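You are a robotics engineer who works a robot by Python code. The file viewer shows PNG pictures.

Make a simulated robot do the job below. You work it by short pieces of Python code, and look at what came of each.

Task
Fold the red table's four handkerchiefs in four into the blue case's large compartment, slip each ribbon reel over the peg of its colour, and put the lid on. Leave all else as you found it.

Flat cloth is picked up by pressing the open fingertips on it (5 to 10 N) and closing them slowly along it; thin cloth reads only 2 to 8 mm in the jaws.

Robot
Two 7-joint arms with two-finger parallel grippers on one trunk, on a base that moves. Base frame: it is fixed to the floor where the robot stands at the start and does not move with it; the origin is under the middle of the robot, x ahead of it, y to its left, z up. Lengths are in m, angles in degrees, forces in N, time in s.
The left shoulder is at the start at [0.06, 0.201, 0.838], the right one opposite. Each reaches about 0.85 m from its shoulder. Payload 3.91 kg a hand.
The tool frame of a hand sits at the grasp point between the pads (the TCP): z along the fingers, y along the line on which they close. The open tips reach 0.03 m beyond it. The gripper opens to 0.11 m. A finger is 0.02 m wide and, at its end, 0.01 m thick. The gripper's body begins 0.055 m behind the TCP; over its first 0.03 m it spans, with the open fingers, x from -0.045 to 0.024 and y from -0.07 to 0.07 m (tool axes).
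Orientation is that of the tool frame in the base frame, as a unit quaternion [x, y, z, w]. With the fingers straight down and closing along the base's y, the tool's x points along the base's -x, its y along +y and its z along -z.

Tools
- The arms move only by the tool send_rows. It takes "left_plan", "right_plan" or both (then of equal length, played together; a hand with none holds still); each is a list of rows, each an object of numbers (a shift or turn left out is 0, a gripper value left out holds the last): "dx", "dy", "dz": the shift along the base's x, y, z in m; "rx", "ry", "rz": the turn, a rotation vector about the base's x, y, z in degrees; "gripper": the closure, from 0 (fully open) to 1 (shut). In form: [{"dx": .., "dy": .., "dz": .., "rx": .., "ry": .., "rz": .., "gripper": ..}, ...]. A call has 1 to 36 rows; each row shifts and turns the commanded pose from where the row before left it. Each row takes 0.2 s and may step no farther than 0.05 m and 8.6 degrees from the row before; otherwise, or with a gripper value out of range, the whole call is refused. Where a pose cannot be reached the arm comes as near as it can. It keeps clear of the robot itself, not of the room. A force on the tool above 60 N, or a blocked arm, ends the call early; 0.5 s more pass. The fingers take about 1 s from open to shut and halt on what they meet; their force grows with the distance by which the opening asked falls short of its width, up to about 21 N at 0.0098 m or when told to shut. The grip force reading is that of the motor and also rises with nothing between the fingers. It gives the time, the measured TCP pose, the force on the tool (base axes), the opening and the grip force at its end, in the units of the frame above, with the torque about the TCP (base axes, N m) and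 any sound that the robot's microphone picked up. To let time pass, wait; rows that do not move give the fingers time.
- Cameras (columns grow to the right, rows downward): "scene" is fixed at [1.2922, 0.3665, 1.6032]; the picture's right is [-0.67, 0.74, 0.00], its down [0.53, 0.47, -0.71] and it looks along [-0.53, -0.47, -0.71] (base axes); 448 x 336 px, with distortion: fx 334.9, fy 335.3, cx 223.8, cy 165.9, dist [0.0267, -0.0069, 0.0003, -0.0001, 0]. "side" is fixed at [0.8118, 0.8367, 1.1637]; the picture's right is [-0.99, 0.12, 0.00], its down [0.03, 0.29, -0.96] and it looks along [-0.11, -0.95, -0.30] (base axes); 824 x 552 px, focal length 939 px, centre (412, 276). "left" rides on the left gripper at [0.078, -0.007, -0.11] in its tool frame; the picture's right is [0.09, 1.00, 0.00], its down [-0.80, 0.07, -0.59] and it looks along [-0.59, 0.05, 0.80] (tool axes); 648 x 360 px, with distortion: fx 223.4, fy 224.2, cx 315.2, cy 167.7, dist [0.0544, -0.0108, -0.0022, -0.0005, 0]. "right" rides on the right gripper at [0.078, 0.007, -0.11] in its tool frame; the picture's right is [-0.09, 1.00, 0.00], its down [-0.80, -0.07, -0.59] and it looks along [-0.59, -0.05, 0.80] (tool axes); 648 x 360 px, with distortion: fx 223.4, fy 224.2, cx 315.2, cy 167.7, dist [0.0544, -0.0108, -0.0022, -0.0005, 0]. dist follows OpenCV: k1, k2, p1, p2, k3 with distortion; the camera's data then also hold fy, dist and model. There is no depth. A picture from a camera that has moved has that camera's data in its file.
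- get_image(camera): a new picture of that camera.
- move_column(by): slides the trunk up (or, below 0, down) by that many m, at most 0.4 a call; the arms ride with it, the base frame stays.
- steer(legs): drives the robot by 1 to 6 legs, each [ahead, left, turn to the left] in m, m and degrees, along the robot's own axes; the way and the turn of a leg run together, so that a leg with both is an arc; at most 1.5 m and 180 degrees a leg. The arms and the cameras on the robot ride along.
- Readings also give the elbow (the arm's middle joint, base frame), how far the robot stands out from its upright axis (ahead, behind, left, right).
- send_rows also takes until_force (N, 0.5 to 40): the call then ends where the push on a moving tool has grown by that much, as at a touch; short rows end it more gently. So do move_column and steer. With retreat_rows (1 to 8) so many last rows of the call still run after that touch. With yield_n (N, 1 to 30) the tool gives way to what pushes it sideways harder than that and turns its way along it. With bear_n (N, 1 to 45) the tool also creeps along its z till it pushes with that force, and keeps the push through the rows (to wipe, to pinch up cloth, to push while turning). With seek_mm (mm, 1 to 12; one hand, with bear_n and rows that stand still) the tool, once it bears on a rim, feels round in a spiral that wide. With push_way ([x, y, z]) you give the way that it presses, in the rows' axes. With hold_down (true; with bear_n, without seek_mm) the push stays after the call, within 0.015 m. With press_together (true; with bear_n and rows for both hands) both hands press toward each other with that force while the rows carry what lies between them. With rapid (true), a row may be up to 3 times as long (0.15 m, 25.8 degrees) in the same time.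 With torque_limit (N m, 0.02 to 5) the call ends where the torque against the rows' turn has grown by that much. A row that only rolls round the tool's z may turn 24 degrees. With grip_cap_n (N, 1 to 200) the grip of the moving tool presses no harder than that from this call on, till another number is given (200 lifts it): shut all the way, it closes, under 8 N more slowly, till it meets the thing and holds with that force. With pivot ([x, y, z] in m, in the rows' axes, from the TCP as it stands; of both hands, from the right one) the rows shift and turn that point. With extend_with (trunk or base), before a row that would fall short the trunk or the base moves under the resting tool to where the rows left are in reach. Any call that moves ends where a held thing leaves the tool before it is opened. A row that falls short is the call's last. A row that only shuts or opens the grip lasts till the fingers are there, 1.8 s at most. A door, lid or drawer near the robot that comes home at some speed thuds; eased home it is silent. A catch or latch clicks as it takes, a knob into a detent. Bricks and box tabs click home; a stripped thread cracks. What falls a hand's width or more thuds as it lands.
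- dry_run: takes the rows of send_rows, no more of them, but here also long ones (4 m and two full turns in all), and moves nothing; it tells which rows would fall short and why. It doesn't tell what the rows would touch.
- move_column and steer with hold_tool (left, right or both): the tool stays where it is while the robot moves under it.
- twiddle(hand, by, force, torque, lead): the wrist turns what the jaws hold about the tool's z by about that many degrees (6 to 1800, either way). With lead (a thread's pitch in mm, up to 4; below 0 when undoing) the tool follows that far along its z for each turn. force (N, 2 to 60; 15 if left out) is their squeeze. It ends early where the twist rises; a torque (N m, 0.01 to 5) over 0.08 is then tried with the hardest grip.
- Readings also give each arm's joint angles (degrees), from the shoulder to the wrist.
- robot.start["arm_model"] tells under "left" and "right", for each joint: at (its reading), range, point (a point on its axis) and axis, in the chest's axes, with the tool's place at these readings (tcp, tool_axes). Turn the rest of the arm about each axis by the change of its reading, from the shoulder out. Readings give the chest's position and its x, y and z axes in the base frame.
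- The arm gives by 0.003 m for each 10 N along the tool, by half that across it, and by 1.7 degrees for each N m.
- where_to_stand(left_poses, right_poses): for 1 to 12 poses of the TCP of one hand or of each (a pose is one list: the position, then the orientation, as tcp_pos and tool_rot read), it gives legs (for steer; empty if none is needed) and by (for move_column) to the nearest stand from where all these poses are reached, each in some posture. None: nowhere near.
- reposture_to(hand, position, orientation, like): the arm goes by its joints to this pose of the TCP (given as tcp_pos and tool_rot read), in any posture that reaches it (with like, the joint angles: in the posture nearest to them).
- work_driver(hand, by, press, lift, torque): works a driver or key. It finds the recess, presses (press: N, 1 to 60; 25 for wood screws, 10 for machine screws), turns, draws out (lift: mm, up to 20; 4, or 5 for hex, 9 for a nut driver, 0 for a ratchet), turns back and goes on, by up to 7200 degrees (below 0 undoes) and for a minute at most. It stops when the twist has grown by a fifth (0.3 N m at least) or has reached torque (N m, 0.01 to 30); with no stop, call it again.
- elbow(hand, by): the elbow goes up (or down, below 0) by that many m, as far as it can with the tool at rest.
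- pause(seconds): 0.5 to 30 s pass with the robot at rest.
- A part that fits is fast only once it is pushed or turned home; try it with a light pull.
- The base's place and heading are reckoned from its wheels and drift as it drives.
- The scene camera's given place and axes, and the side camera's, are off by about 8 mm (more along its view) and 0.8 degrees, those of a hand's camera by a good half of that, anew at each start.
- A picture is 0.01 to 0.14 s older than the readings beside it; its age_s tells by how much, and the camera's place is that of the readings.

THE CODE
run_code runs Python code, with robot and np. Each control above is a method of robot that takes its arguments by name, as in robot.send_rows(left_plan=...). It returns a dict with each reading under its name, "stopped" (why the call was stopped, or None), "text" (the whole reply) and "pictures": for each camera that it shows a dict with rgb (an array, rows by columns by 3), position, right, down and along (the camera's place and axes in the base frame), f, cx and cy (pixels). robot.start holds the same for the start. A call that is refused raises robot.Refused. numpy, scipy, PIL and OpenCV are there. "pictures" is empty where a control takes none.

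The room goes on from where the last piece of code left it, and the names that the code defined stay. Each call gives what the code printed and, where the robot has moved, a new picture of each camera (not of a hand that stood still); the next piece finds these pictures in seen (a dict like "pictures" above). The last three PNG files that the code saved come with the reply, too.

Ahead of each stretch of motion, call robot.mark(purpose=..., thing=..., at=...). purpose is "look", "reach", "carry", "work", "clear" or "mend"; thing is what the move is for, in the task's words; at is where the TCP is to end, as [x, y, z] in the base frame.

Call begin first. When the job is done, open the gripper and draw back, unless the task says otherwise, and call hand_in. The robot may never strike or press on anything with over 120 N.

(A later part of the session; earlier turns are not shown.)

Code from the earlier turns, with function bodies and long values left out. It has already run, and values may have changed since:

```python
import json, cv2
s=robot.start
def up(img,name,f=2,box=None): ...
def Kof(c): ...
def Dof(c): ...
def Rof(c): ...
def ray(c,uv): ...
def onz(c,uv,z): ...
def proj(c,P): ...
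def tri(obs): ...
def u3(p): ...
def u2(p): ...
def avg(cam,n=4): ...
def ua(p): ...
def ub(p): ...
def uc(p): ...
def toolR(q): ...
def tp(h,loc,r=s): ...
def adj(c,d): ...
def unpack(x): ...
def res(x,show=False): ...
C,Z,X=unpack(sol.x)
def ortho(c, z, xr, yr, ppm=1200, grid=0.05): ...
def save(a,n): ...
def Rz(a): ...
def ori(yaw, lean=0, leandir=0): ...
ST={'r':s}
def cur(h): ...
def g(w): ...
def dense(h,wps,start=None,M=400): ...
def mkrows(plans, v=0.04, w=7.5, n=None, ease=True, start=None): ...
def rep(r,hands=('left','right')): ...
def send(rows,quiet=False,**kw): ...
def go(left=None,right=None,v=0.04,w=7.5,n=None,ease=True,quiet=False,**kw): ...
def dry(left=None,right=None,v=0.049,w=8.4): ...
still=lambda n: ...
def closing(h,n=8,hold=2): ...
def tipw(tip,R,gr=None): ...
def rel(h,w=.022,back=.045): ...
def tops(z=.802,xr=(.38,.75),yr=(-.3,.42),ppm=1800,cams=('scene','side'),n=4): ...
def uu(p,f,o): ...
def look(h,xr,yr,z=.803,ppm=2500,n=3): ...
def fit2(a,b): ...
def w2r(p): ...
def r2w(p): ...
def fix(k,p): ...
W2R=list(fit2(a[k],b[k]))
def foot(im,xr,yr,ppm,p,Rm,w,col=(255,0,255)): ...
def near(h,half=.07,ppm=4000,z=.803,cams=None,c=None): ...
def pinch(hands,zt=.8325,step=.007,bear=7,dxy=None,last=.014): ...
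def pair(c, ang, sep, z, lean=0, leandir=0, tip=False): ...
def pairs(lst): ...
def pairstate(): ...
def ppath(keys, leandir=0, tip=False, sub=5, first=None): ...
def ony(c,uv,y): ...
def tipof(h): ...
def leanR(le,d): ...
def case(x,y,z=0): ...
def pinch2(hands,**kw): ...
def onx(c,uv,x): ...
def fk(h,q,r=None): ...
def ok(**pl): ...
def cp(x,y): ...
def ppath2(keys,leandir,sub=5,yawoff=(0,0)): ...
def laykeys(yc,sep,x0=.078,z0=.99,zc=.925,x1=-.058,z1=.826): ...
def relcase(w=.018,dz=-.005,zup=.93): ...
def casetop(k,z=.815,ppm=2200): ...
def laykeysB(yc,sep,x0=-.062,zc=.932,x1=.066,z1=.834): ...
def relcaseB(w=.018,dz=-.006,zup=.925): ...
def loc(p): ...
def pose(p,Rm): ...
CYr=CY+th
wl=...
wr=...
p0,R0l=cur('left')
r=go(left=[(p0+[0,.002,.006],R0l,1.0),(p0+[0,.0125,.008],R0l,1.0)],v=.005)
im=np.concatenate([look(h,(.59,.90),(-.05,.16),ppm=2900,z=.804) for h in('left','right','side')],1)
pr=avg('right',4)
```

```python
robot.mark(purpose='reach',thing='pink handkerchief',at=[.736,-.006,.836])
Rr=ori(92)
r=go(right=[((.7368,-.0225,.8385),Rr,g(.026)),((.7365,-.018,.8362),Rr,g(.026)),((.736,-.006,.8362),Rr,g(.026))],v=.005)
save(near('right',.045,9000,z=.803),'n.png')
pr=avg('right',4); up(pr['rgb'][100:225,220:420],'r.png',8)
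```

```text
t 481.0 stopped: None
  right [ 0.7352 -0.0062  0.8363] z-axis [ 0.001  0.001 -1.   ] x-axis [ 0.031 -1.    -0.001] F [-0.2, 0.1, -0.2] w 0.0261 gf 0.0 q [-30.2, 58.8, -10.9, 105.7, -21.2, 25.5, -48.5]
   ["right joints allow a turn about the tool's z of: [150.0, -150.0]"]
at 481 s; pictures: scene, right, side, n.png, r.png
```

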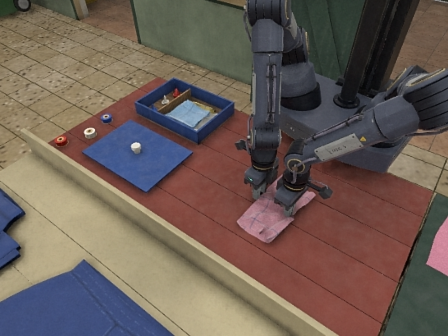

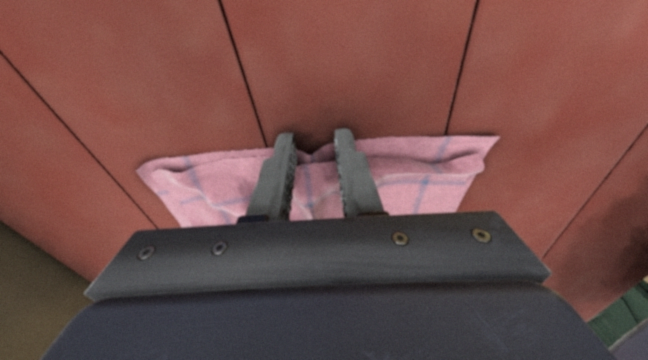

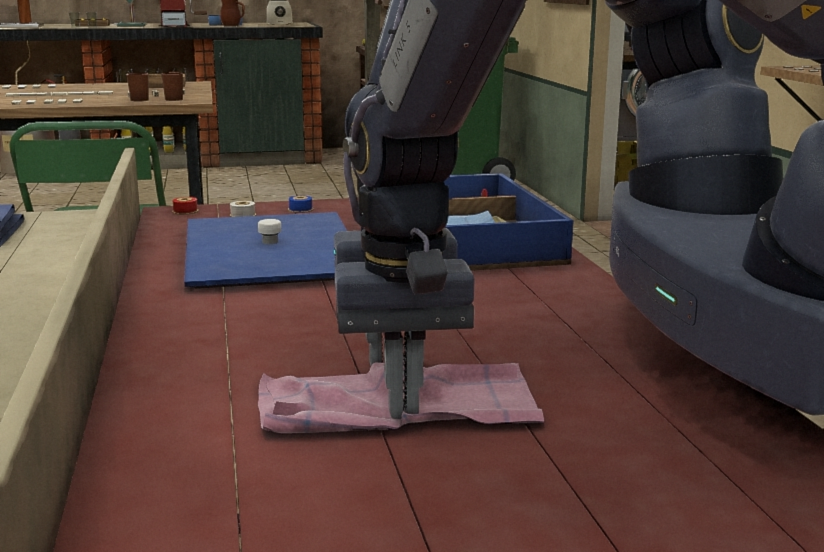

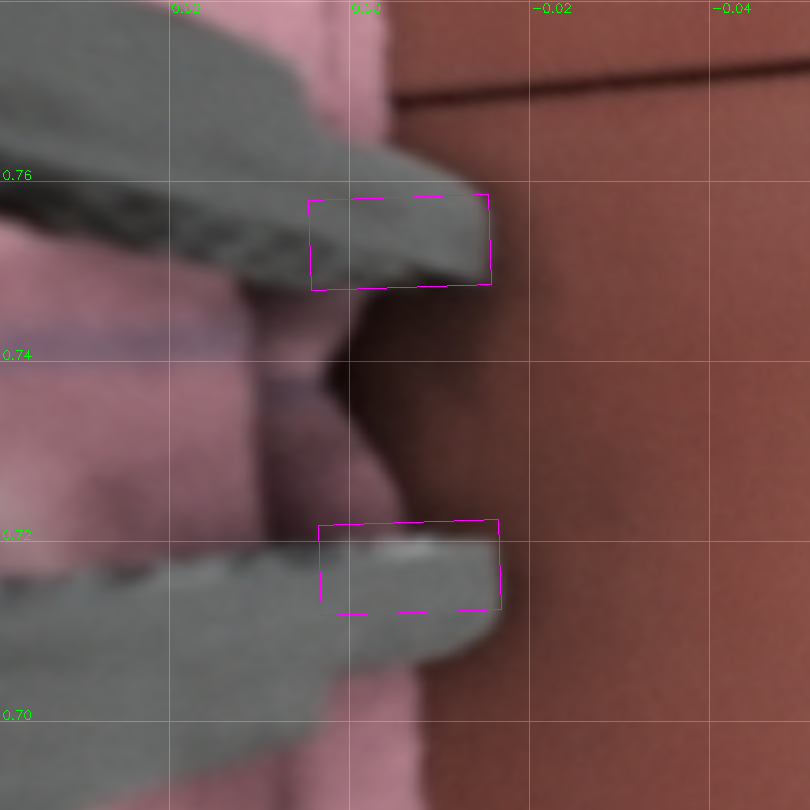

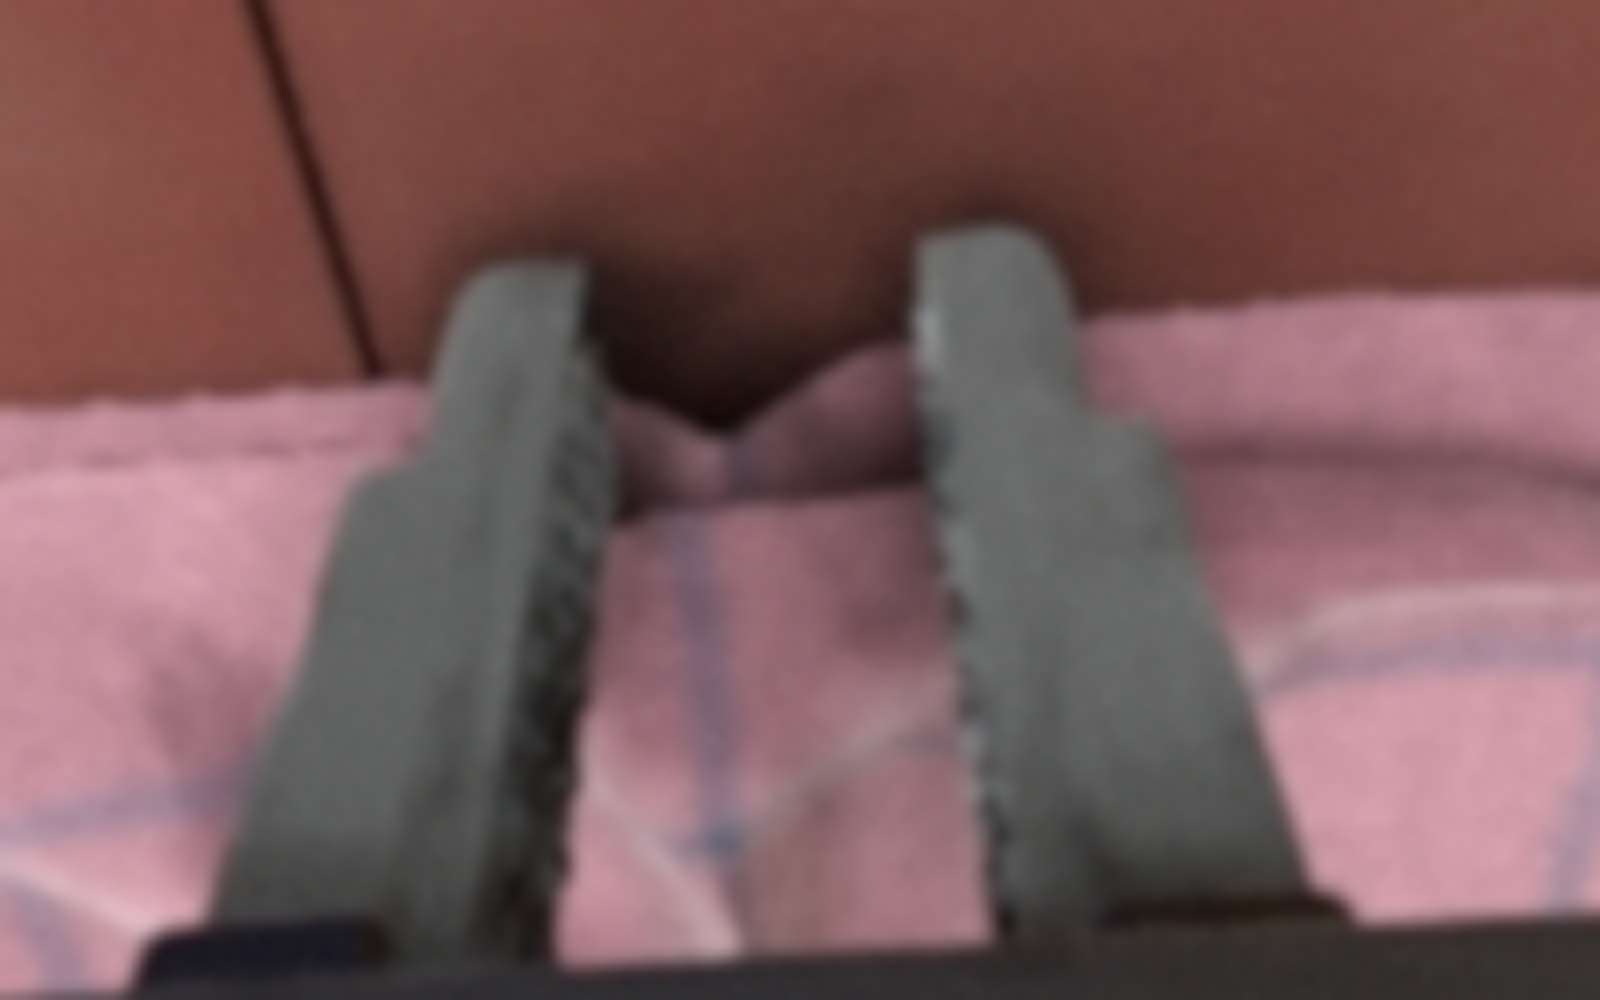

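```python
robot.mark(purpose='work',thing='pink handkerchief',at=[.7375,-.0055,.832])
r=pinch(['right'],zt=.831,step=.006,dxy={'right':(.002,.0007)})
if r['right_grasp_force']<10:
    r=send({'right':[dict(gripper=g(max(.007,r['right_gripper_width']+.003))),dict(gripper=1.0),dict(gripper=1.0)]})
if .0008<r['right_gripper_width']<.003 and r['right_grasp_force']>15:
    robot.mark(purpose='carry',thing='pink handkerchief',at=[.738,-.004,.885])
    pl,Rl=cur('left');pr,Rr=cur('right')
    r=go(left=[(np.array([pl[0],pl[1]-.002,.885]),Rl)],right=[(np.array([pr[0],pr[1]+.001,.885]),Rr)],v=.015)
p=avg('right',3); q=avg('left',3)
up(np.concatenate([p['rgb'][60:220,160:480],q['rgb'][60:220,160:480]],0),'r.png',3.5)
sd=avg('side',3); up(sd['rgb'],'sd.png',4,(230,280,570,460))
```

```text
t 488.2 stopped: None
  right [ 0.7384 -0.005   0.8315] z-axis [ 0.001  0.013 -1.   ] x-axis [ 0.037 -0.999 -0.013] F [0.0, 0.7, 6.9] w 0.0054 gf 2.5 q [-29.3, 59.6, -10.4, 105.0, -21.3, 25.0, -49.1]
   ["right joints allow a turn about the tool's z of: [150.0, -160.0]"]
t 490.2 stopped: None
  right [ 0.7387 -0.0054  0.8316] z-axis [-0.     0.011 -1.   ] x-axis [ 0.037 -0.999 -0.011] F [-0.2, 0.1, 1.7] w 0.0018 gf 14.2 q [-29.0, 59.5, -10.2, 104.9, -21.4, 25.3, -49.3]
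   ["right joints allow a turn about the tool's z of: [150.0, -160.0]"]
at 490 s; pictures: scene, right, side, r.png, sd.png
```

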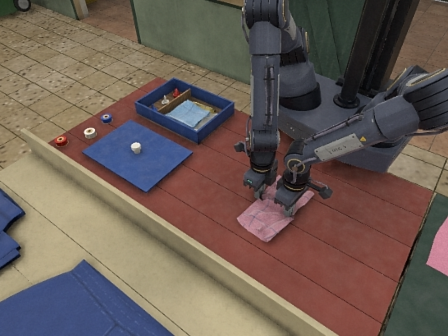

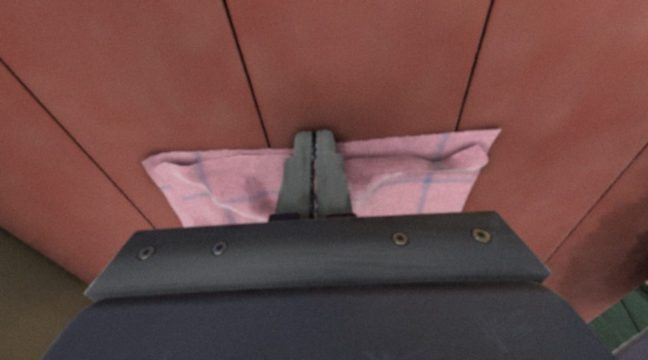

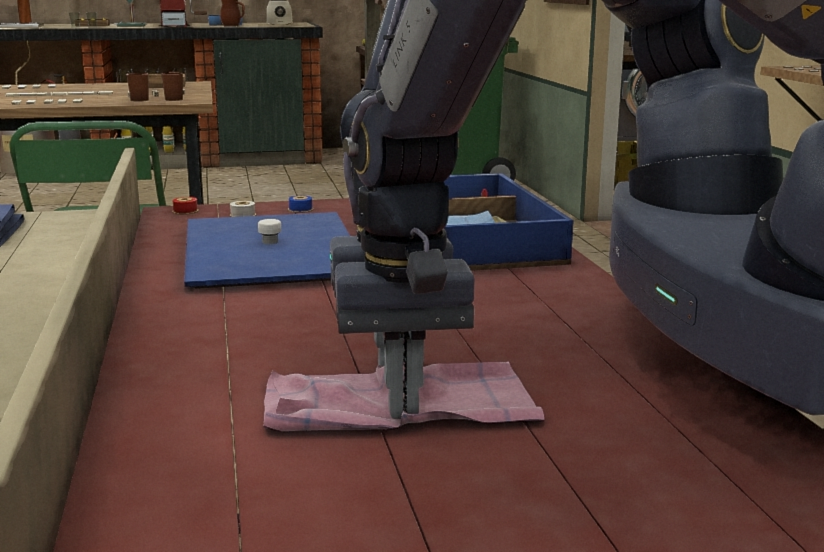

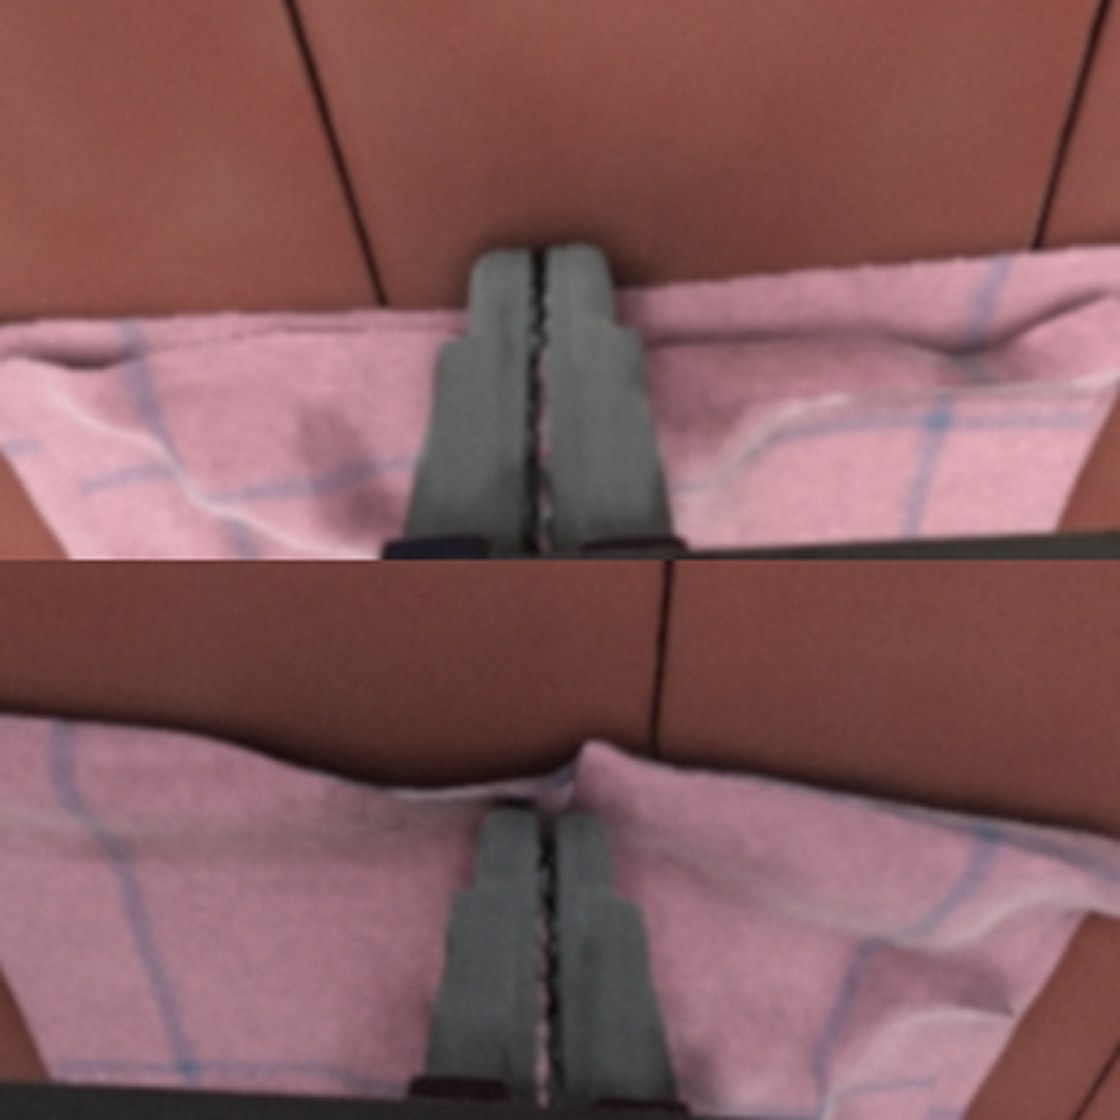

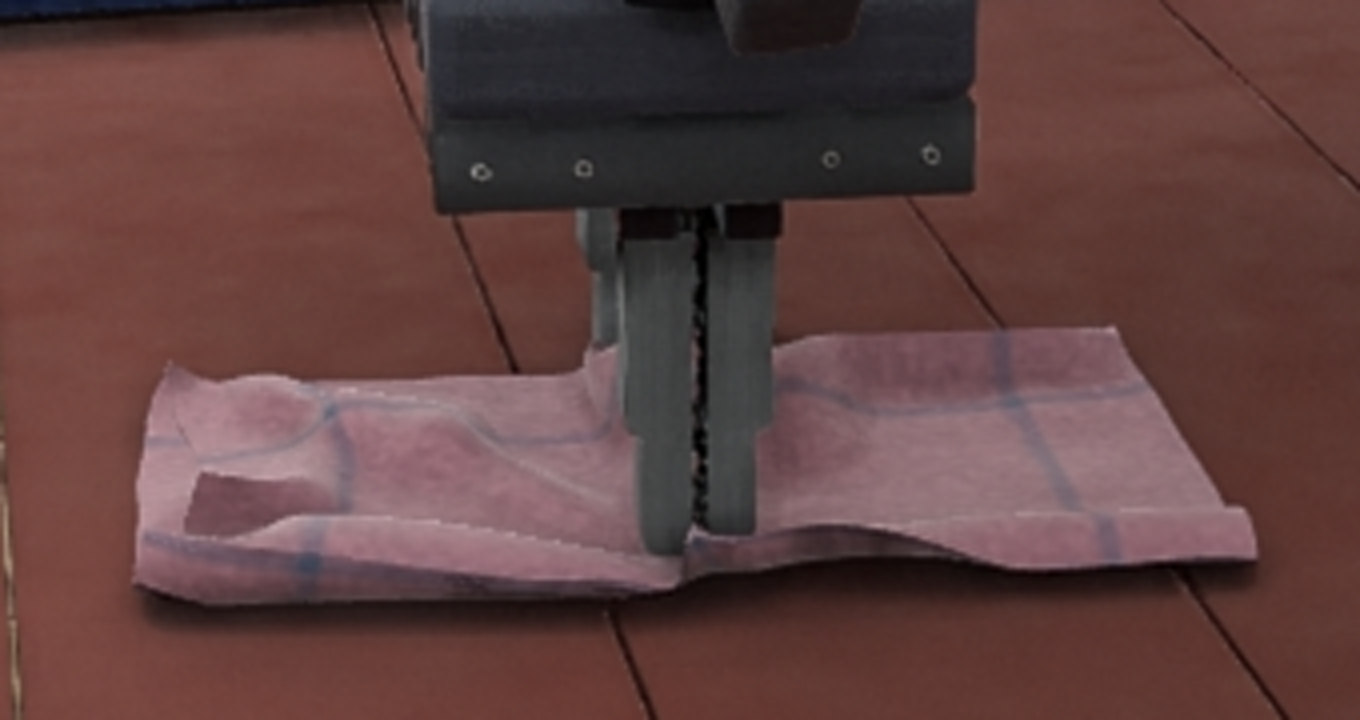

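```python
robot.mark(purpose='carry',thing='pink handkerchief',at=[.738,-.004,.885])
pl,Rl=cur('left');pr,Rr=cur('right')
r=go(left=[(np.array([pl[0],pl[1]-.001,.885]),ori(-90))],right=[(np.array([pr[0]-.0005,pr[1]+.001,.885]),ori(91))],v=.015)
p=avg('right',3); q=avg('left',3)
up(np.concatenate([p['rgb'][60:220,160:480],q['rgb'][60:220,160:480]],0),'r.png',3.5)
sd=avg('side',3); up(sd['rgb'],'sd.png',4,(230,280,570,460))
```

```text
t 491.7 stopped: None
  left [0.738  0.1035 0.8853] z-axis [-0.     0.003 -1.   ] x-axis [-0.003  1.     0.003] F [0.1, 0.8, -0.1] w 0.0021 gf 20.7 q [5.6, 51.8, 29.2, 110.5, -62.7, 48.9, -20.7]
  right [ 0.737  -0.0045  0.8815] z-axis [ 0.003 -0.006 -1.   ] x-axis [ 0.017 -1.     0.006] F [-0.4, 0.1, -0.3] w 0.0018 gf 13.8 q [-31.7, 52.2, -9.9, 106.3, -20.5, 32.0, -48.1]
   ["left joints allow a turn about the tool's z of: [150.0, -140.0]", "right joints allow a turn about the tool's z of: [150.0, -150.0]"]
at 492 s; pictures: scene, right, left, side, r.png, sd.png
```

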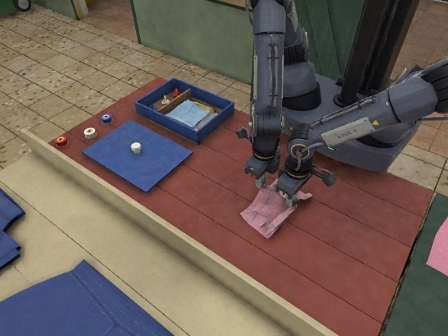

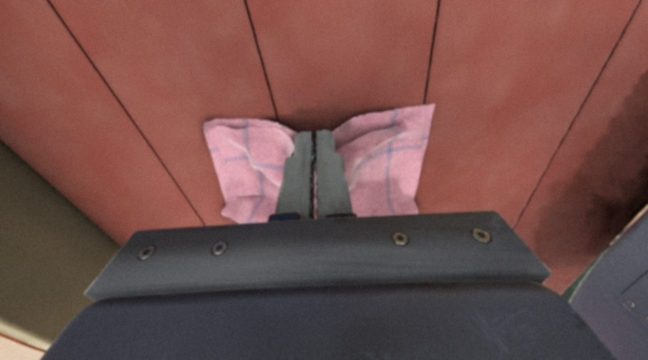

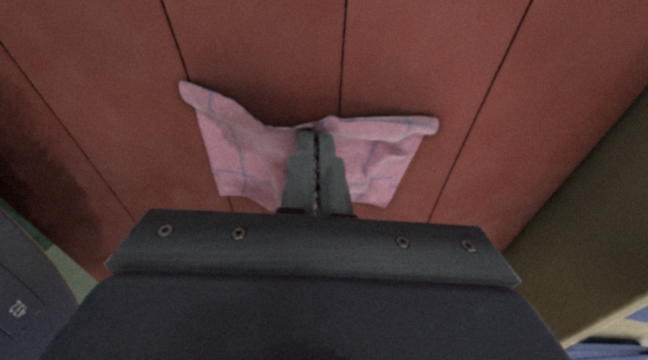

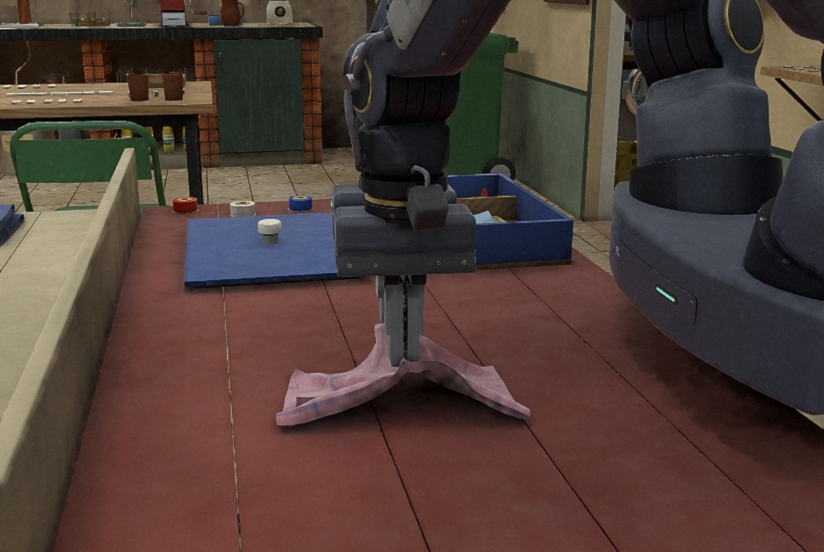

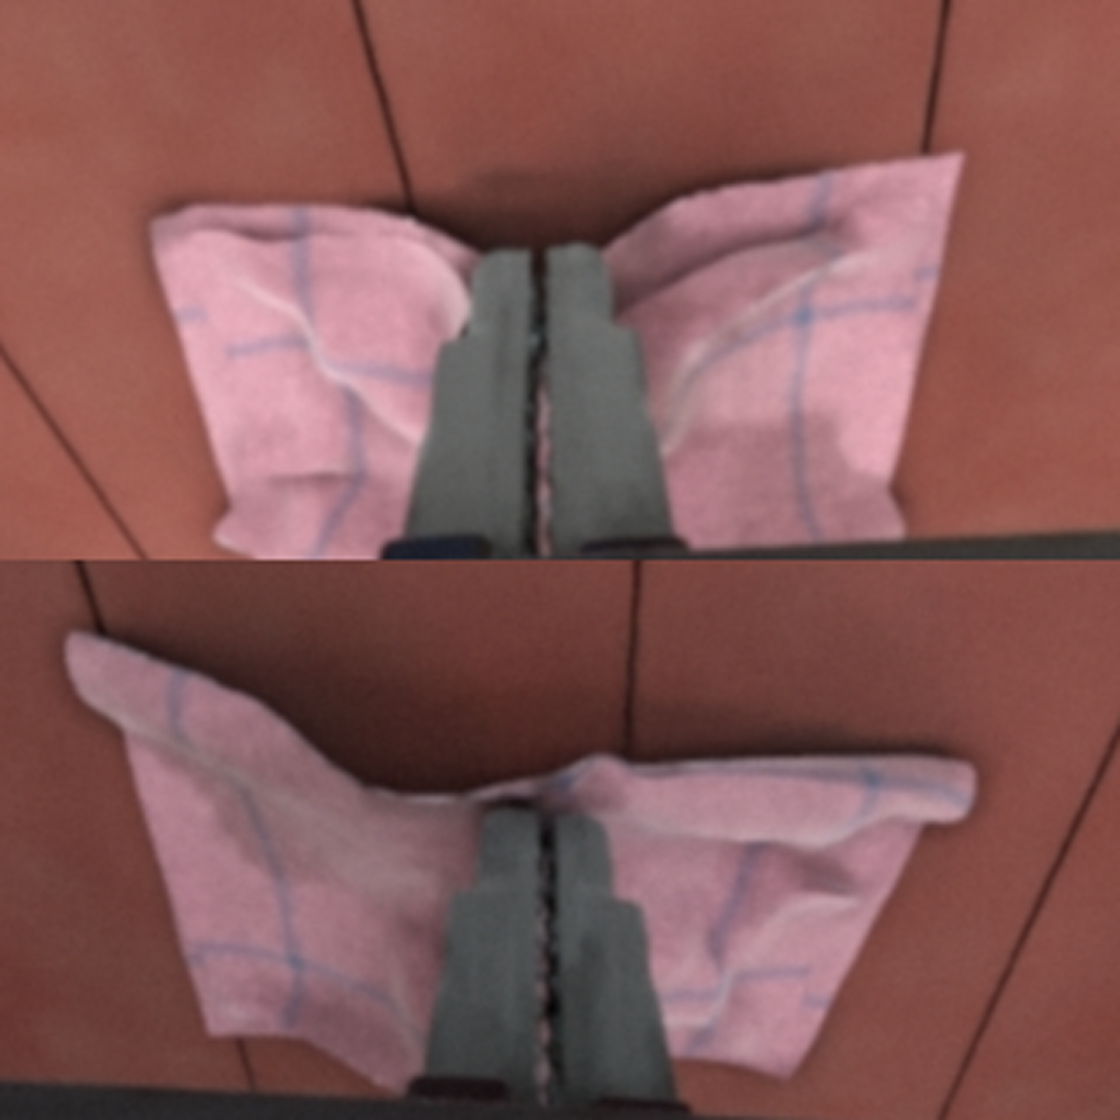

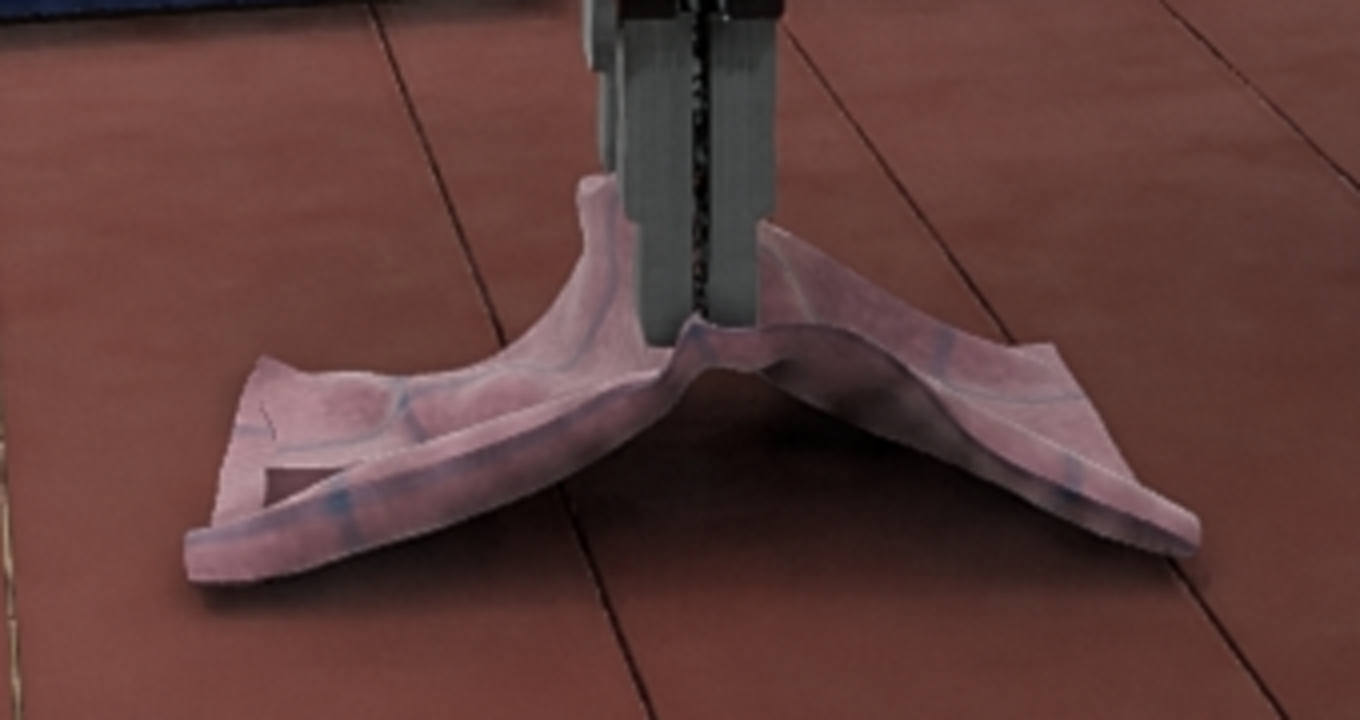

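```python
c0,a0,s0,z0=pairstate()
keys=[(*c0,a0,s0,z0-.03,0),(c0[0],c0[1]-.002,a0,s0,.93,0),(c0[0]-.025,c0[1]-.015,3,s0,.985,0),(c0[0]-.07,c0[1]-.045,CYr,s0,1.005,2)]
P=ppath2(keys,CYr,sub=3)
if ok(**P):
    robot.mark(purpose='carry',thing='pink handkerchief',at=[.60,-.46,1.035])
    r=go(**P,v=.025)
    if not r['stopped']:
        r=robot.steer(legs=[[-.075,-.125,0],[0,-.285,0]]); ST['r']=r; rep(r)
        print([l for l in r['text'].split('\n') if l.startswith(('robot x','chest p','trunk'))])
    sd=avg('side',3); up(sd['rgb'],'sd.png',4,(320,40,660,300))
    sc=avg('scene',3); up(sc['rgb'],'sc.png',7,(110,20,290,160))
```

```text
every row is in reach
t 494.1 stopped: None
  left [0.6633 0.0568 1.035 ] z-axis [-0.029 -0.006 -1.   ] x-axis [-0.089  0.996 -0.003] F [0.3, 0.7, -0.2] w 0.0021 gf 21.5 q [-1.1, 32.7, 44.1, 114.1, -39.7, 64.4, -16.0]
  right [ 0.6739 -0.0495  1.0356] z-axis [-0.034 -0.002 -0.999] x-axis [ 0.092 -0.996 -0.002] F [-0.2, 0.2, -0.3] w 0.0018 gf 14.1 q [-33.5, 22.5, -5.0, 115.5, -18.1, 55.2, -54.7]
   ["left joints allow a turn about the tool's z of: [150.0, -150.0]", "right joints allow a turn about the tool's z of: [140.0, -130.0]"]
t 497.4 stopped: None
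  left [ 0.5841 -0.3603  1.0347] z-axis [-0.029 -0.006 -1.   ] x-axis [-0.091  0.996 -0.003] F [0.0, 0.6, -0.3] w 0.0021 gf 21.0 q [-1.0, 32.6, 44.1, 114.2, -39.7, 64.3, -16.0]
  right [ 0.5949 -0.4672  1.0356] z-axis [-0.034 -0.002 -0.999] x-axis [ 0.095 -0.996 -0.002] F [-0.3, 0.2, -0.5] w 0.0018 gf 13.8 q [-33.5, 22.5, -5.0, 115.5, -18.1, 55.2, -54.7]
['trunk travel left (down, up): [-0.552, 0.038]', 'robot x, y, heading: [0.2437, -0.3928, -0.2]', 'chest position: [0.2478, -0.391, 1.1082]']
at 498 s; pictures: scene, right, left, side, sd.png, sc.png
```

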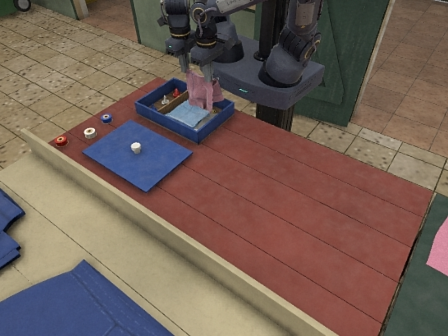

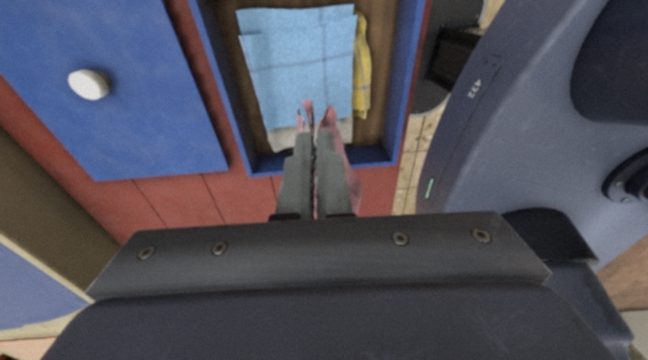

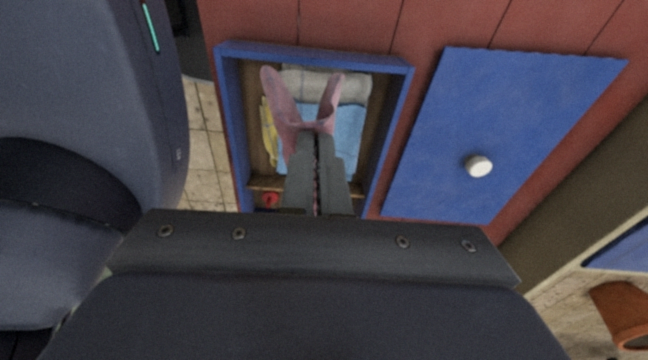

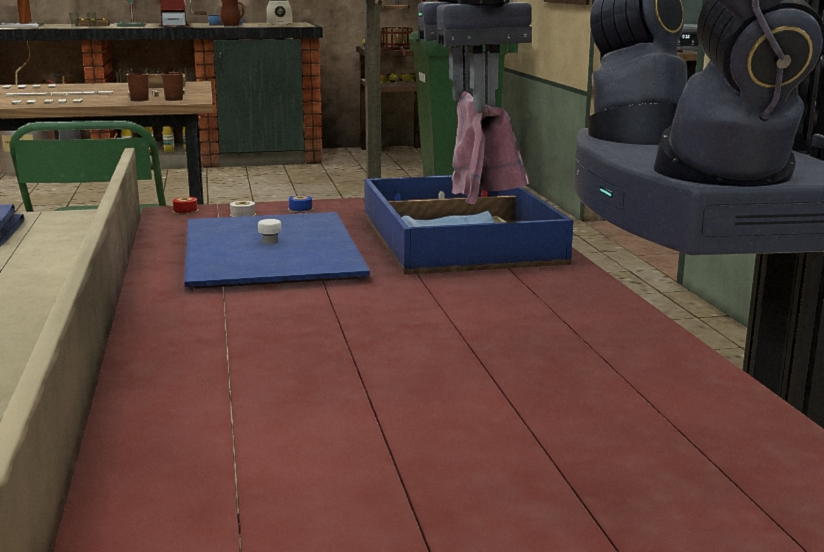

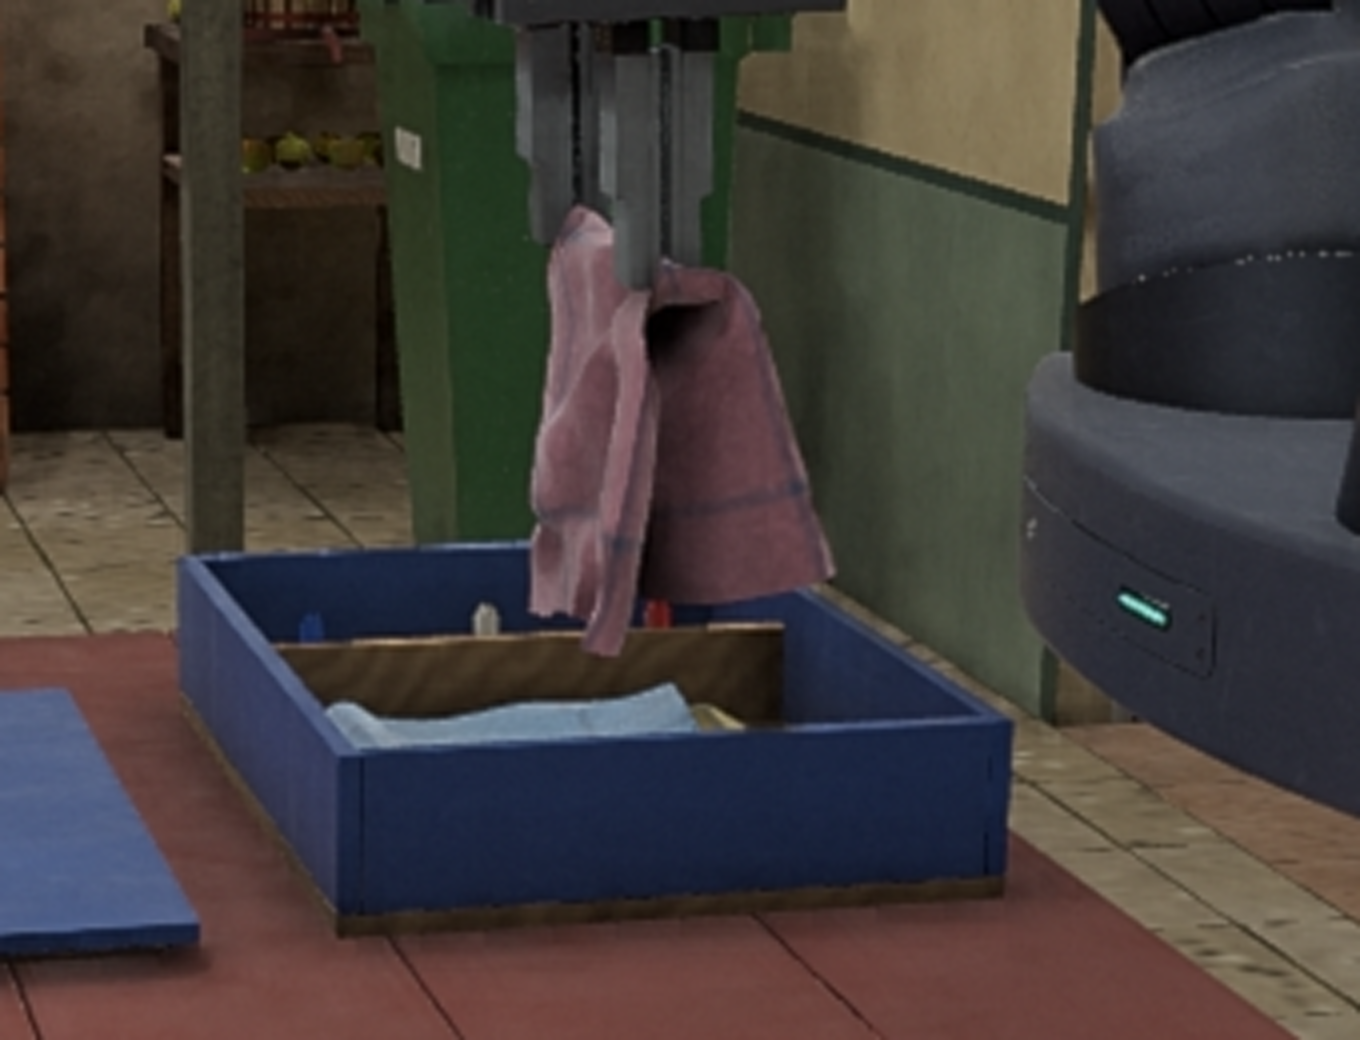

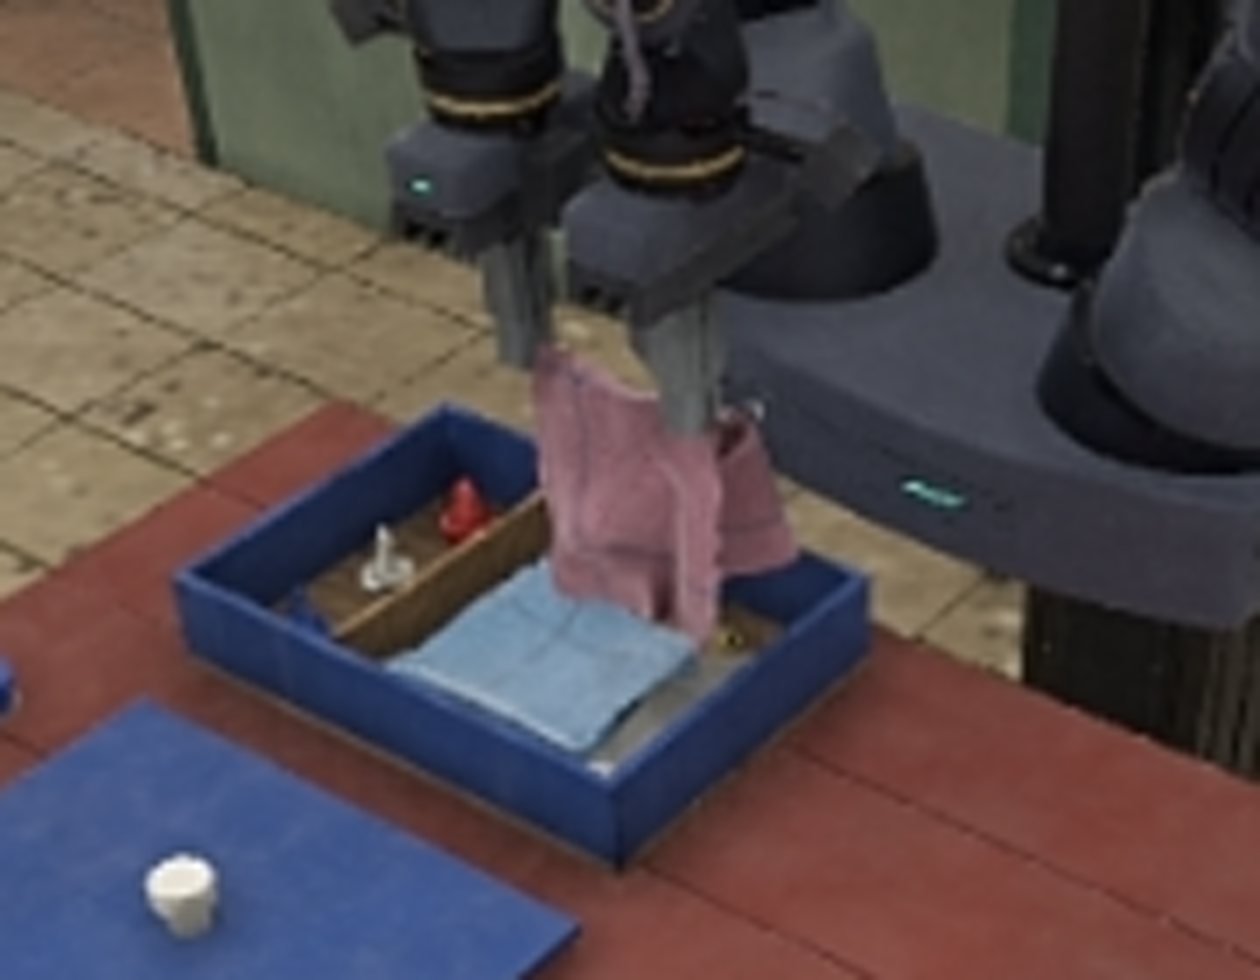

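```python
import inspect
print(W2R, X, CYr)
print(pairstate())
```

```text
[array([[ 1.    , -0.0002,  0.    ],
       [ 0.0002,  1.    ,  0.    ],
       [ 0.    ,  0.    ,  1.    ]]), array([ 0.0051, -0.0037,  0.    ])] {'Y1': array([ 0.4249, -0.2358,  0.8018]), 'Y2': array([0.414 , 0.0357, 0.8018]), 'Y3': array([0.6867, 0.0453, 0.8018]), 'Y4': array([ 0.6985, -0.2253,  0.8018]), 'B1': array([ 0.7323, -0.2017,  0.8018]), 'B2': array([0.7061, 0.0674, 0.8018]), 'W1': array([0.4072, 0.0642, 0.8018]), 'W4': array([0.6784, 0.093 , 0.8018]), 'W3': array([0.6469, 0.362 , 0.8018]), 'Yc': array([ 0.5681, -0.1015,  0.8018]), 'Wc': array([0.5394, 0.2069, 0.8018]), 'Bc': array([ 0.8651, -0.0619,  0.8018]), 'Ya': array([0.5605, 0.0002, 0.8018]), 'Yb': array([ 0.6695, -0.0933,  0.8018]), 'Yd': array([ 0.6658, -0.1933,  0.8018]), 'Ye': array([ 0.4648, -0.2014,  0.8018]), 'Yf': array([ 0.4605, -0.0035,  0.8018]), 'Yg': array([ 0.5646, -0.2031,  0.8018]), 'Wa': array([0.543 , 0.1045, 0.8018]), 'Wb': array([0.5248, 0.3074, 0.8018]), 'Wd': array([0.6418, 0.1225, 0.8018]), 'We': array([0.6393, 0.2207, 0.8018]), 'Wf': array([0.6237, 0.3172, 0.8018]), 'Wg': array([0.4433, 0.1008, 0.8018]), 'c1': array([ 0.4882, -0.6579,  0.8621]), 'c2': array([ 0.4574, -0.3389,  0.8621]), 'c3': array([ 0.6859, -0.3128,  0.8621]), 'c4': array([ 0.7152, -0.6328,  0.8621]), 'l1': array([ 0.7604, -0.6158,  0.814 ]), 'l2': array([ 0.7318, -0.2936,  0.814 ]), 'l3': array([ 0.9584, -0.2726,  0.814 ]), 'l4': array([ 0.9895, -0.5902,  0.814 ])} 5.510615436895494
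(array([ 0.5895, -0.4138]), 5.7689607385948465, 0.10744417154969366, 1.03515)
at 498 s; pictures: none, as the robot has not moved
```

```python
P={k:fix(k,avg(k,4)) for k in ('left','right','scene','side')}
ims=[]
for k in ('left','right'):
    im=np.ascontiguousarray(up(P[k]['rgb'],'t',2)) if False else cv2.resize(P[k]['rgb'],None,fx=2.5,fy=2.5,interpolation=cv2.INTER_CUBIC)
    for n in ('c1','c2','c3','c4','l1','l2','l3','l4'):
        uv=np.array(proj(P[k],w2r(X[n]))).ravel()
        u,v=(uv[:2]+.5)*2.5-.5
        if -50<u<1700 and -50<v<950:
            cv2.drawMarker(im,(int(u),int(v)),(0,255,0),cv2.MARKER_CROSS,14,1);cv2.putText(im,n,(int(u)+5,int(v)-5),0,.5,(0,255,0),1)
    ims.append(im)
save(ims[0],'a');save(ims[1],'b')
s=cv2.resize(P['scene']['rgb'],None,fx=3,fy=3,interpolation=cv2.INTER_CUBIC)
save(s,'c')
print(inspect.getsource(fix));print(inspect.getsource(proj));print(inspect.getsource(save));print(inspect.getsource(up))
```

```text
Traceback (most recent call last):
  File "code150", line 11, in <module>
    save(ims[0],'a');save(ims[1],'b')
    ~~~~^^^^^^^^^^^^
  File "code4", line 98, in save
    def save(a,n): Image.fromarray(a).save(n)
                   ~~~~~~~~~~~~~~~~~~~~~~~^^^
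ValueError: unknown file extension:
at 499 s; pictures: none, as the robot has not moved
```

```python
save(ims[0],'a.png');save(ims[1],'b.png')
s=cv2.resize(P['scene']['rgb'],None,fx=3,fy=3,interpolation=cv2.INTER_CUBIC)
save(s,'c.png')
```

```text
at 499 s; pictures: a.png, b.png, c.png
```

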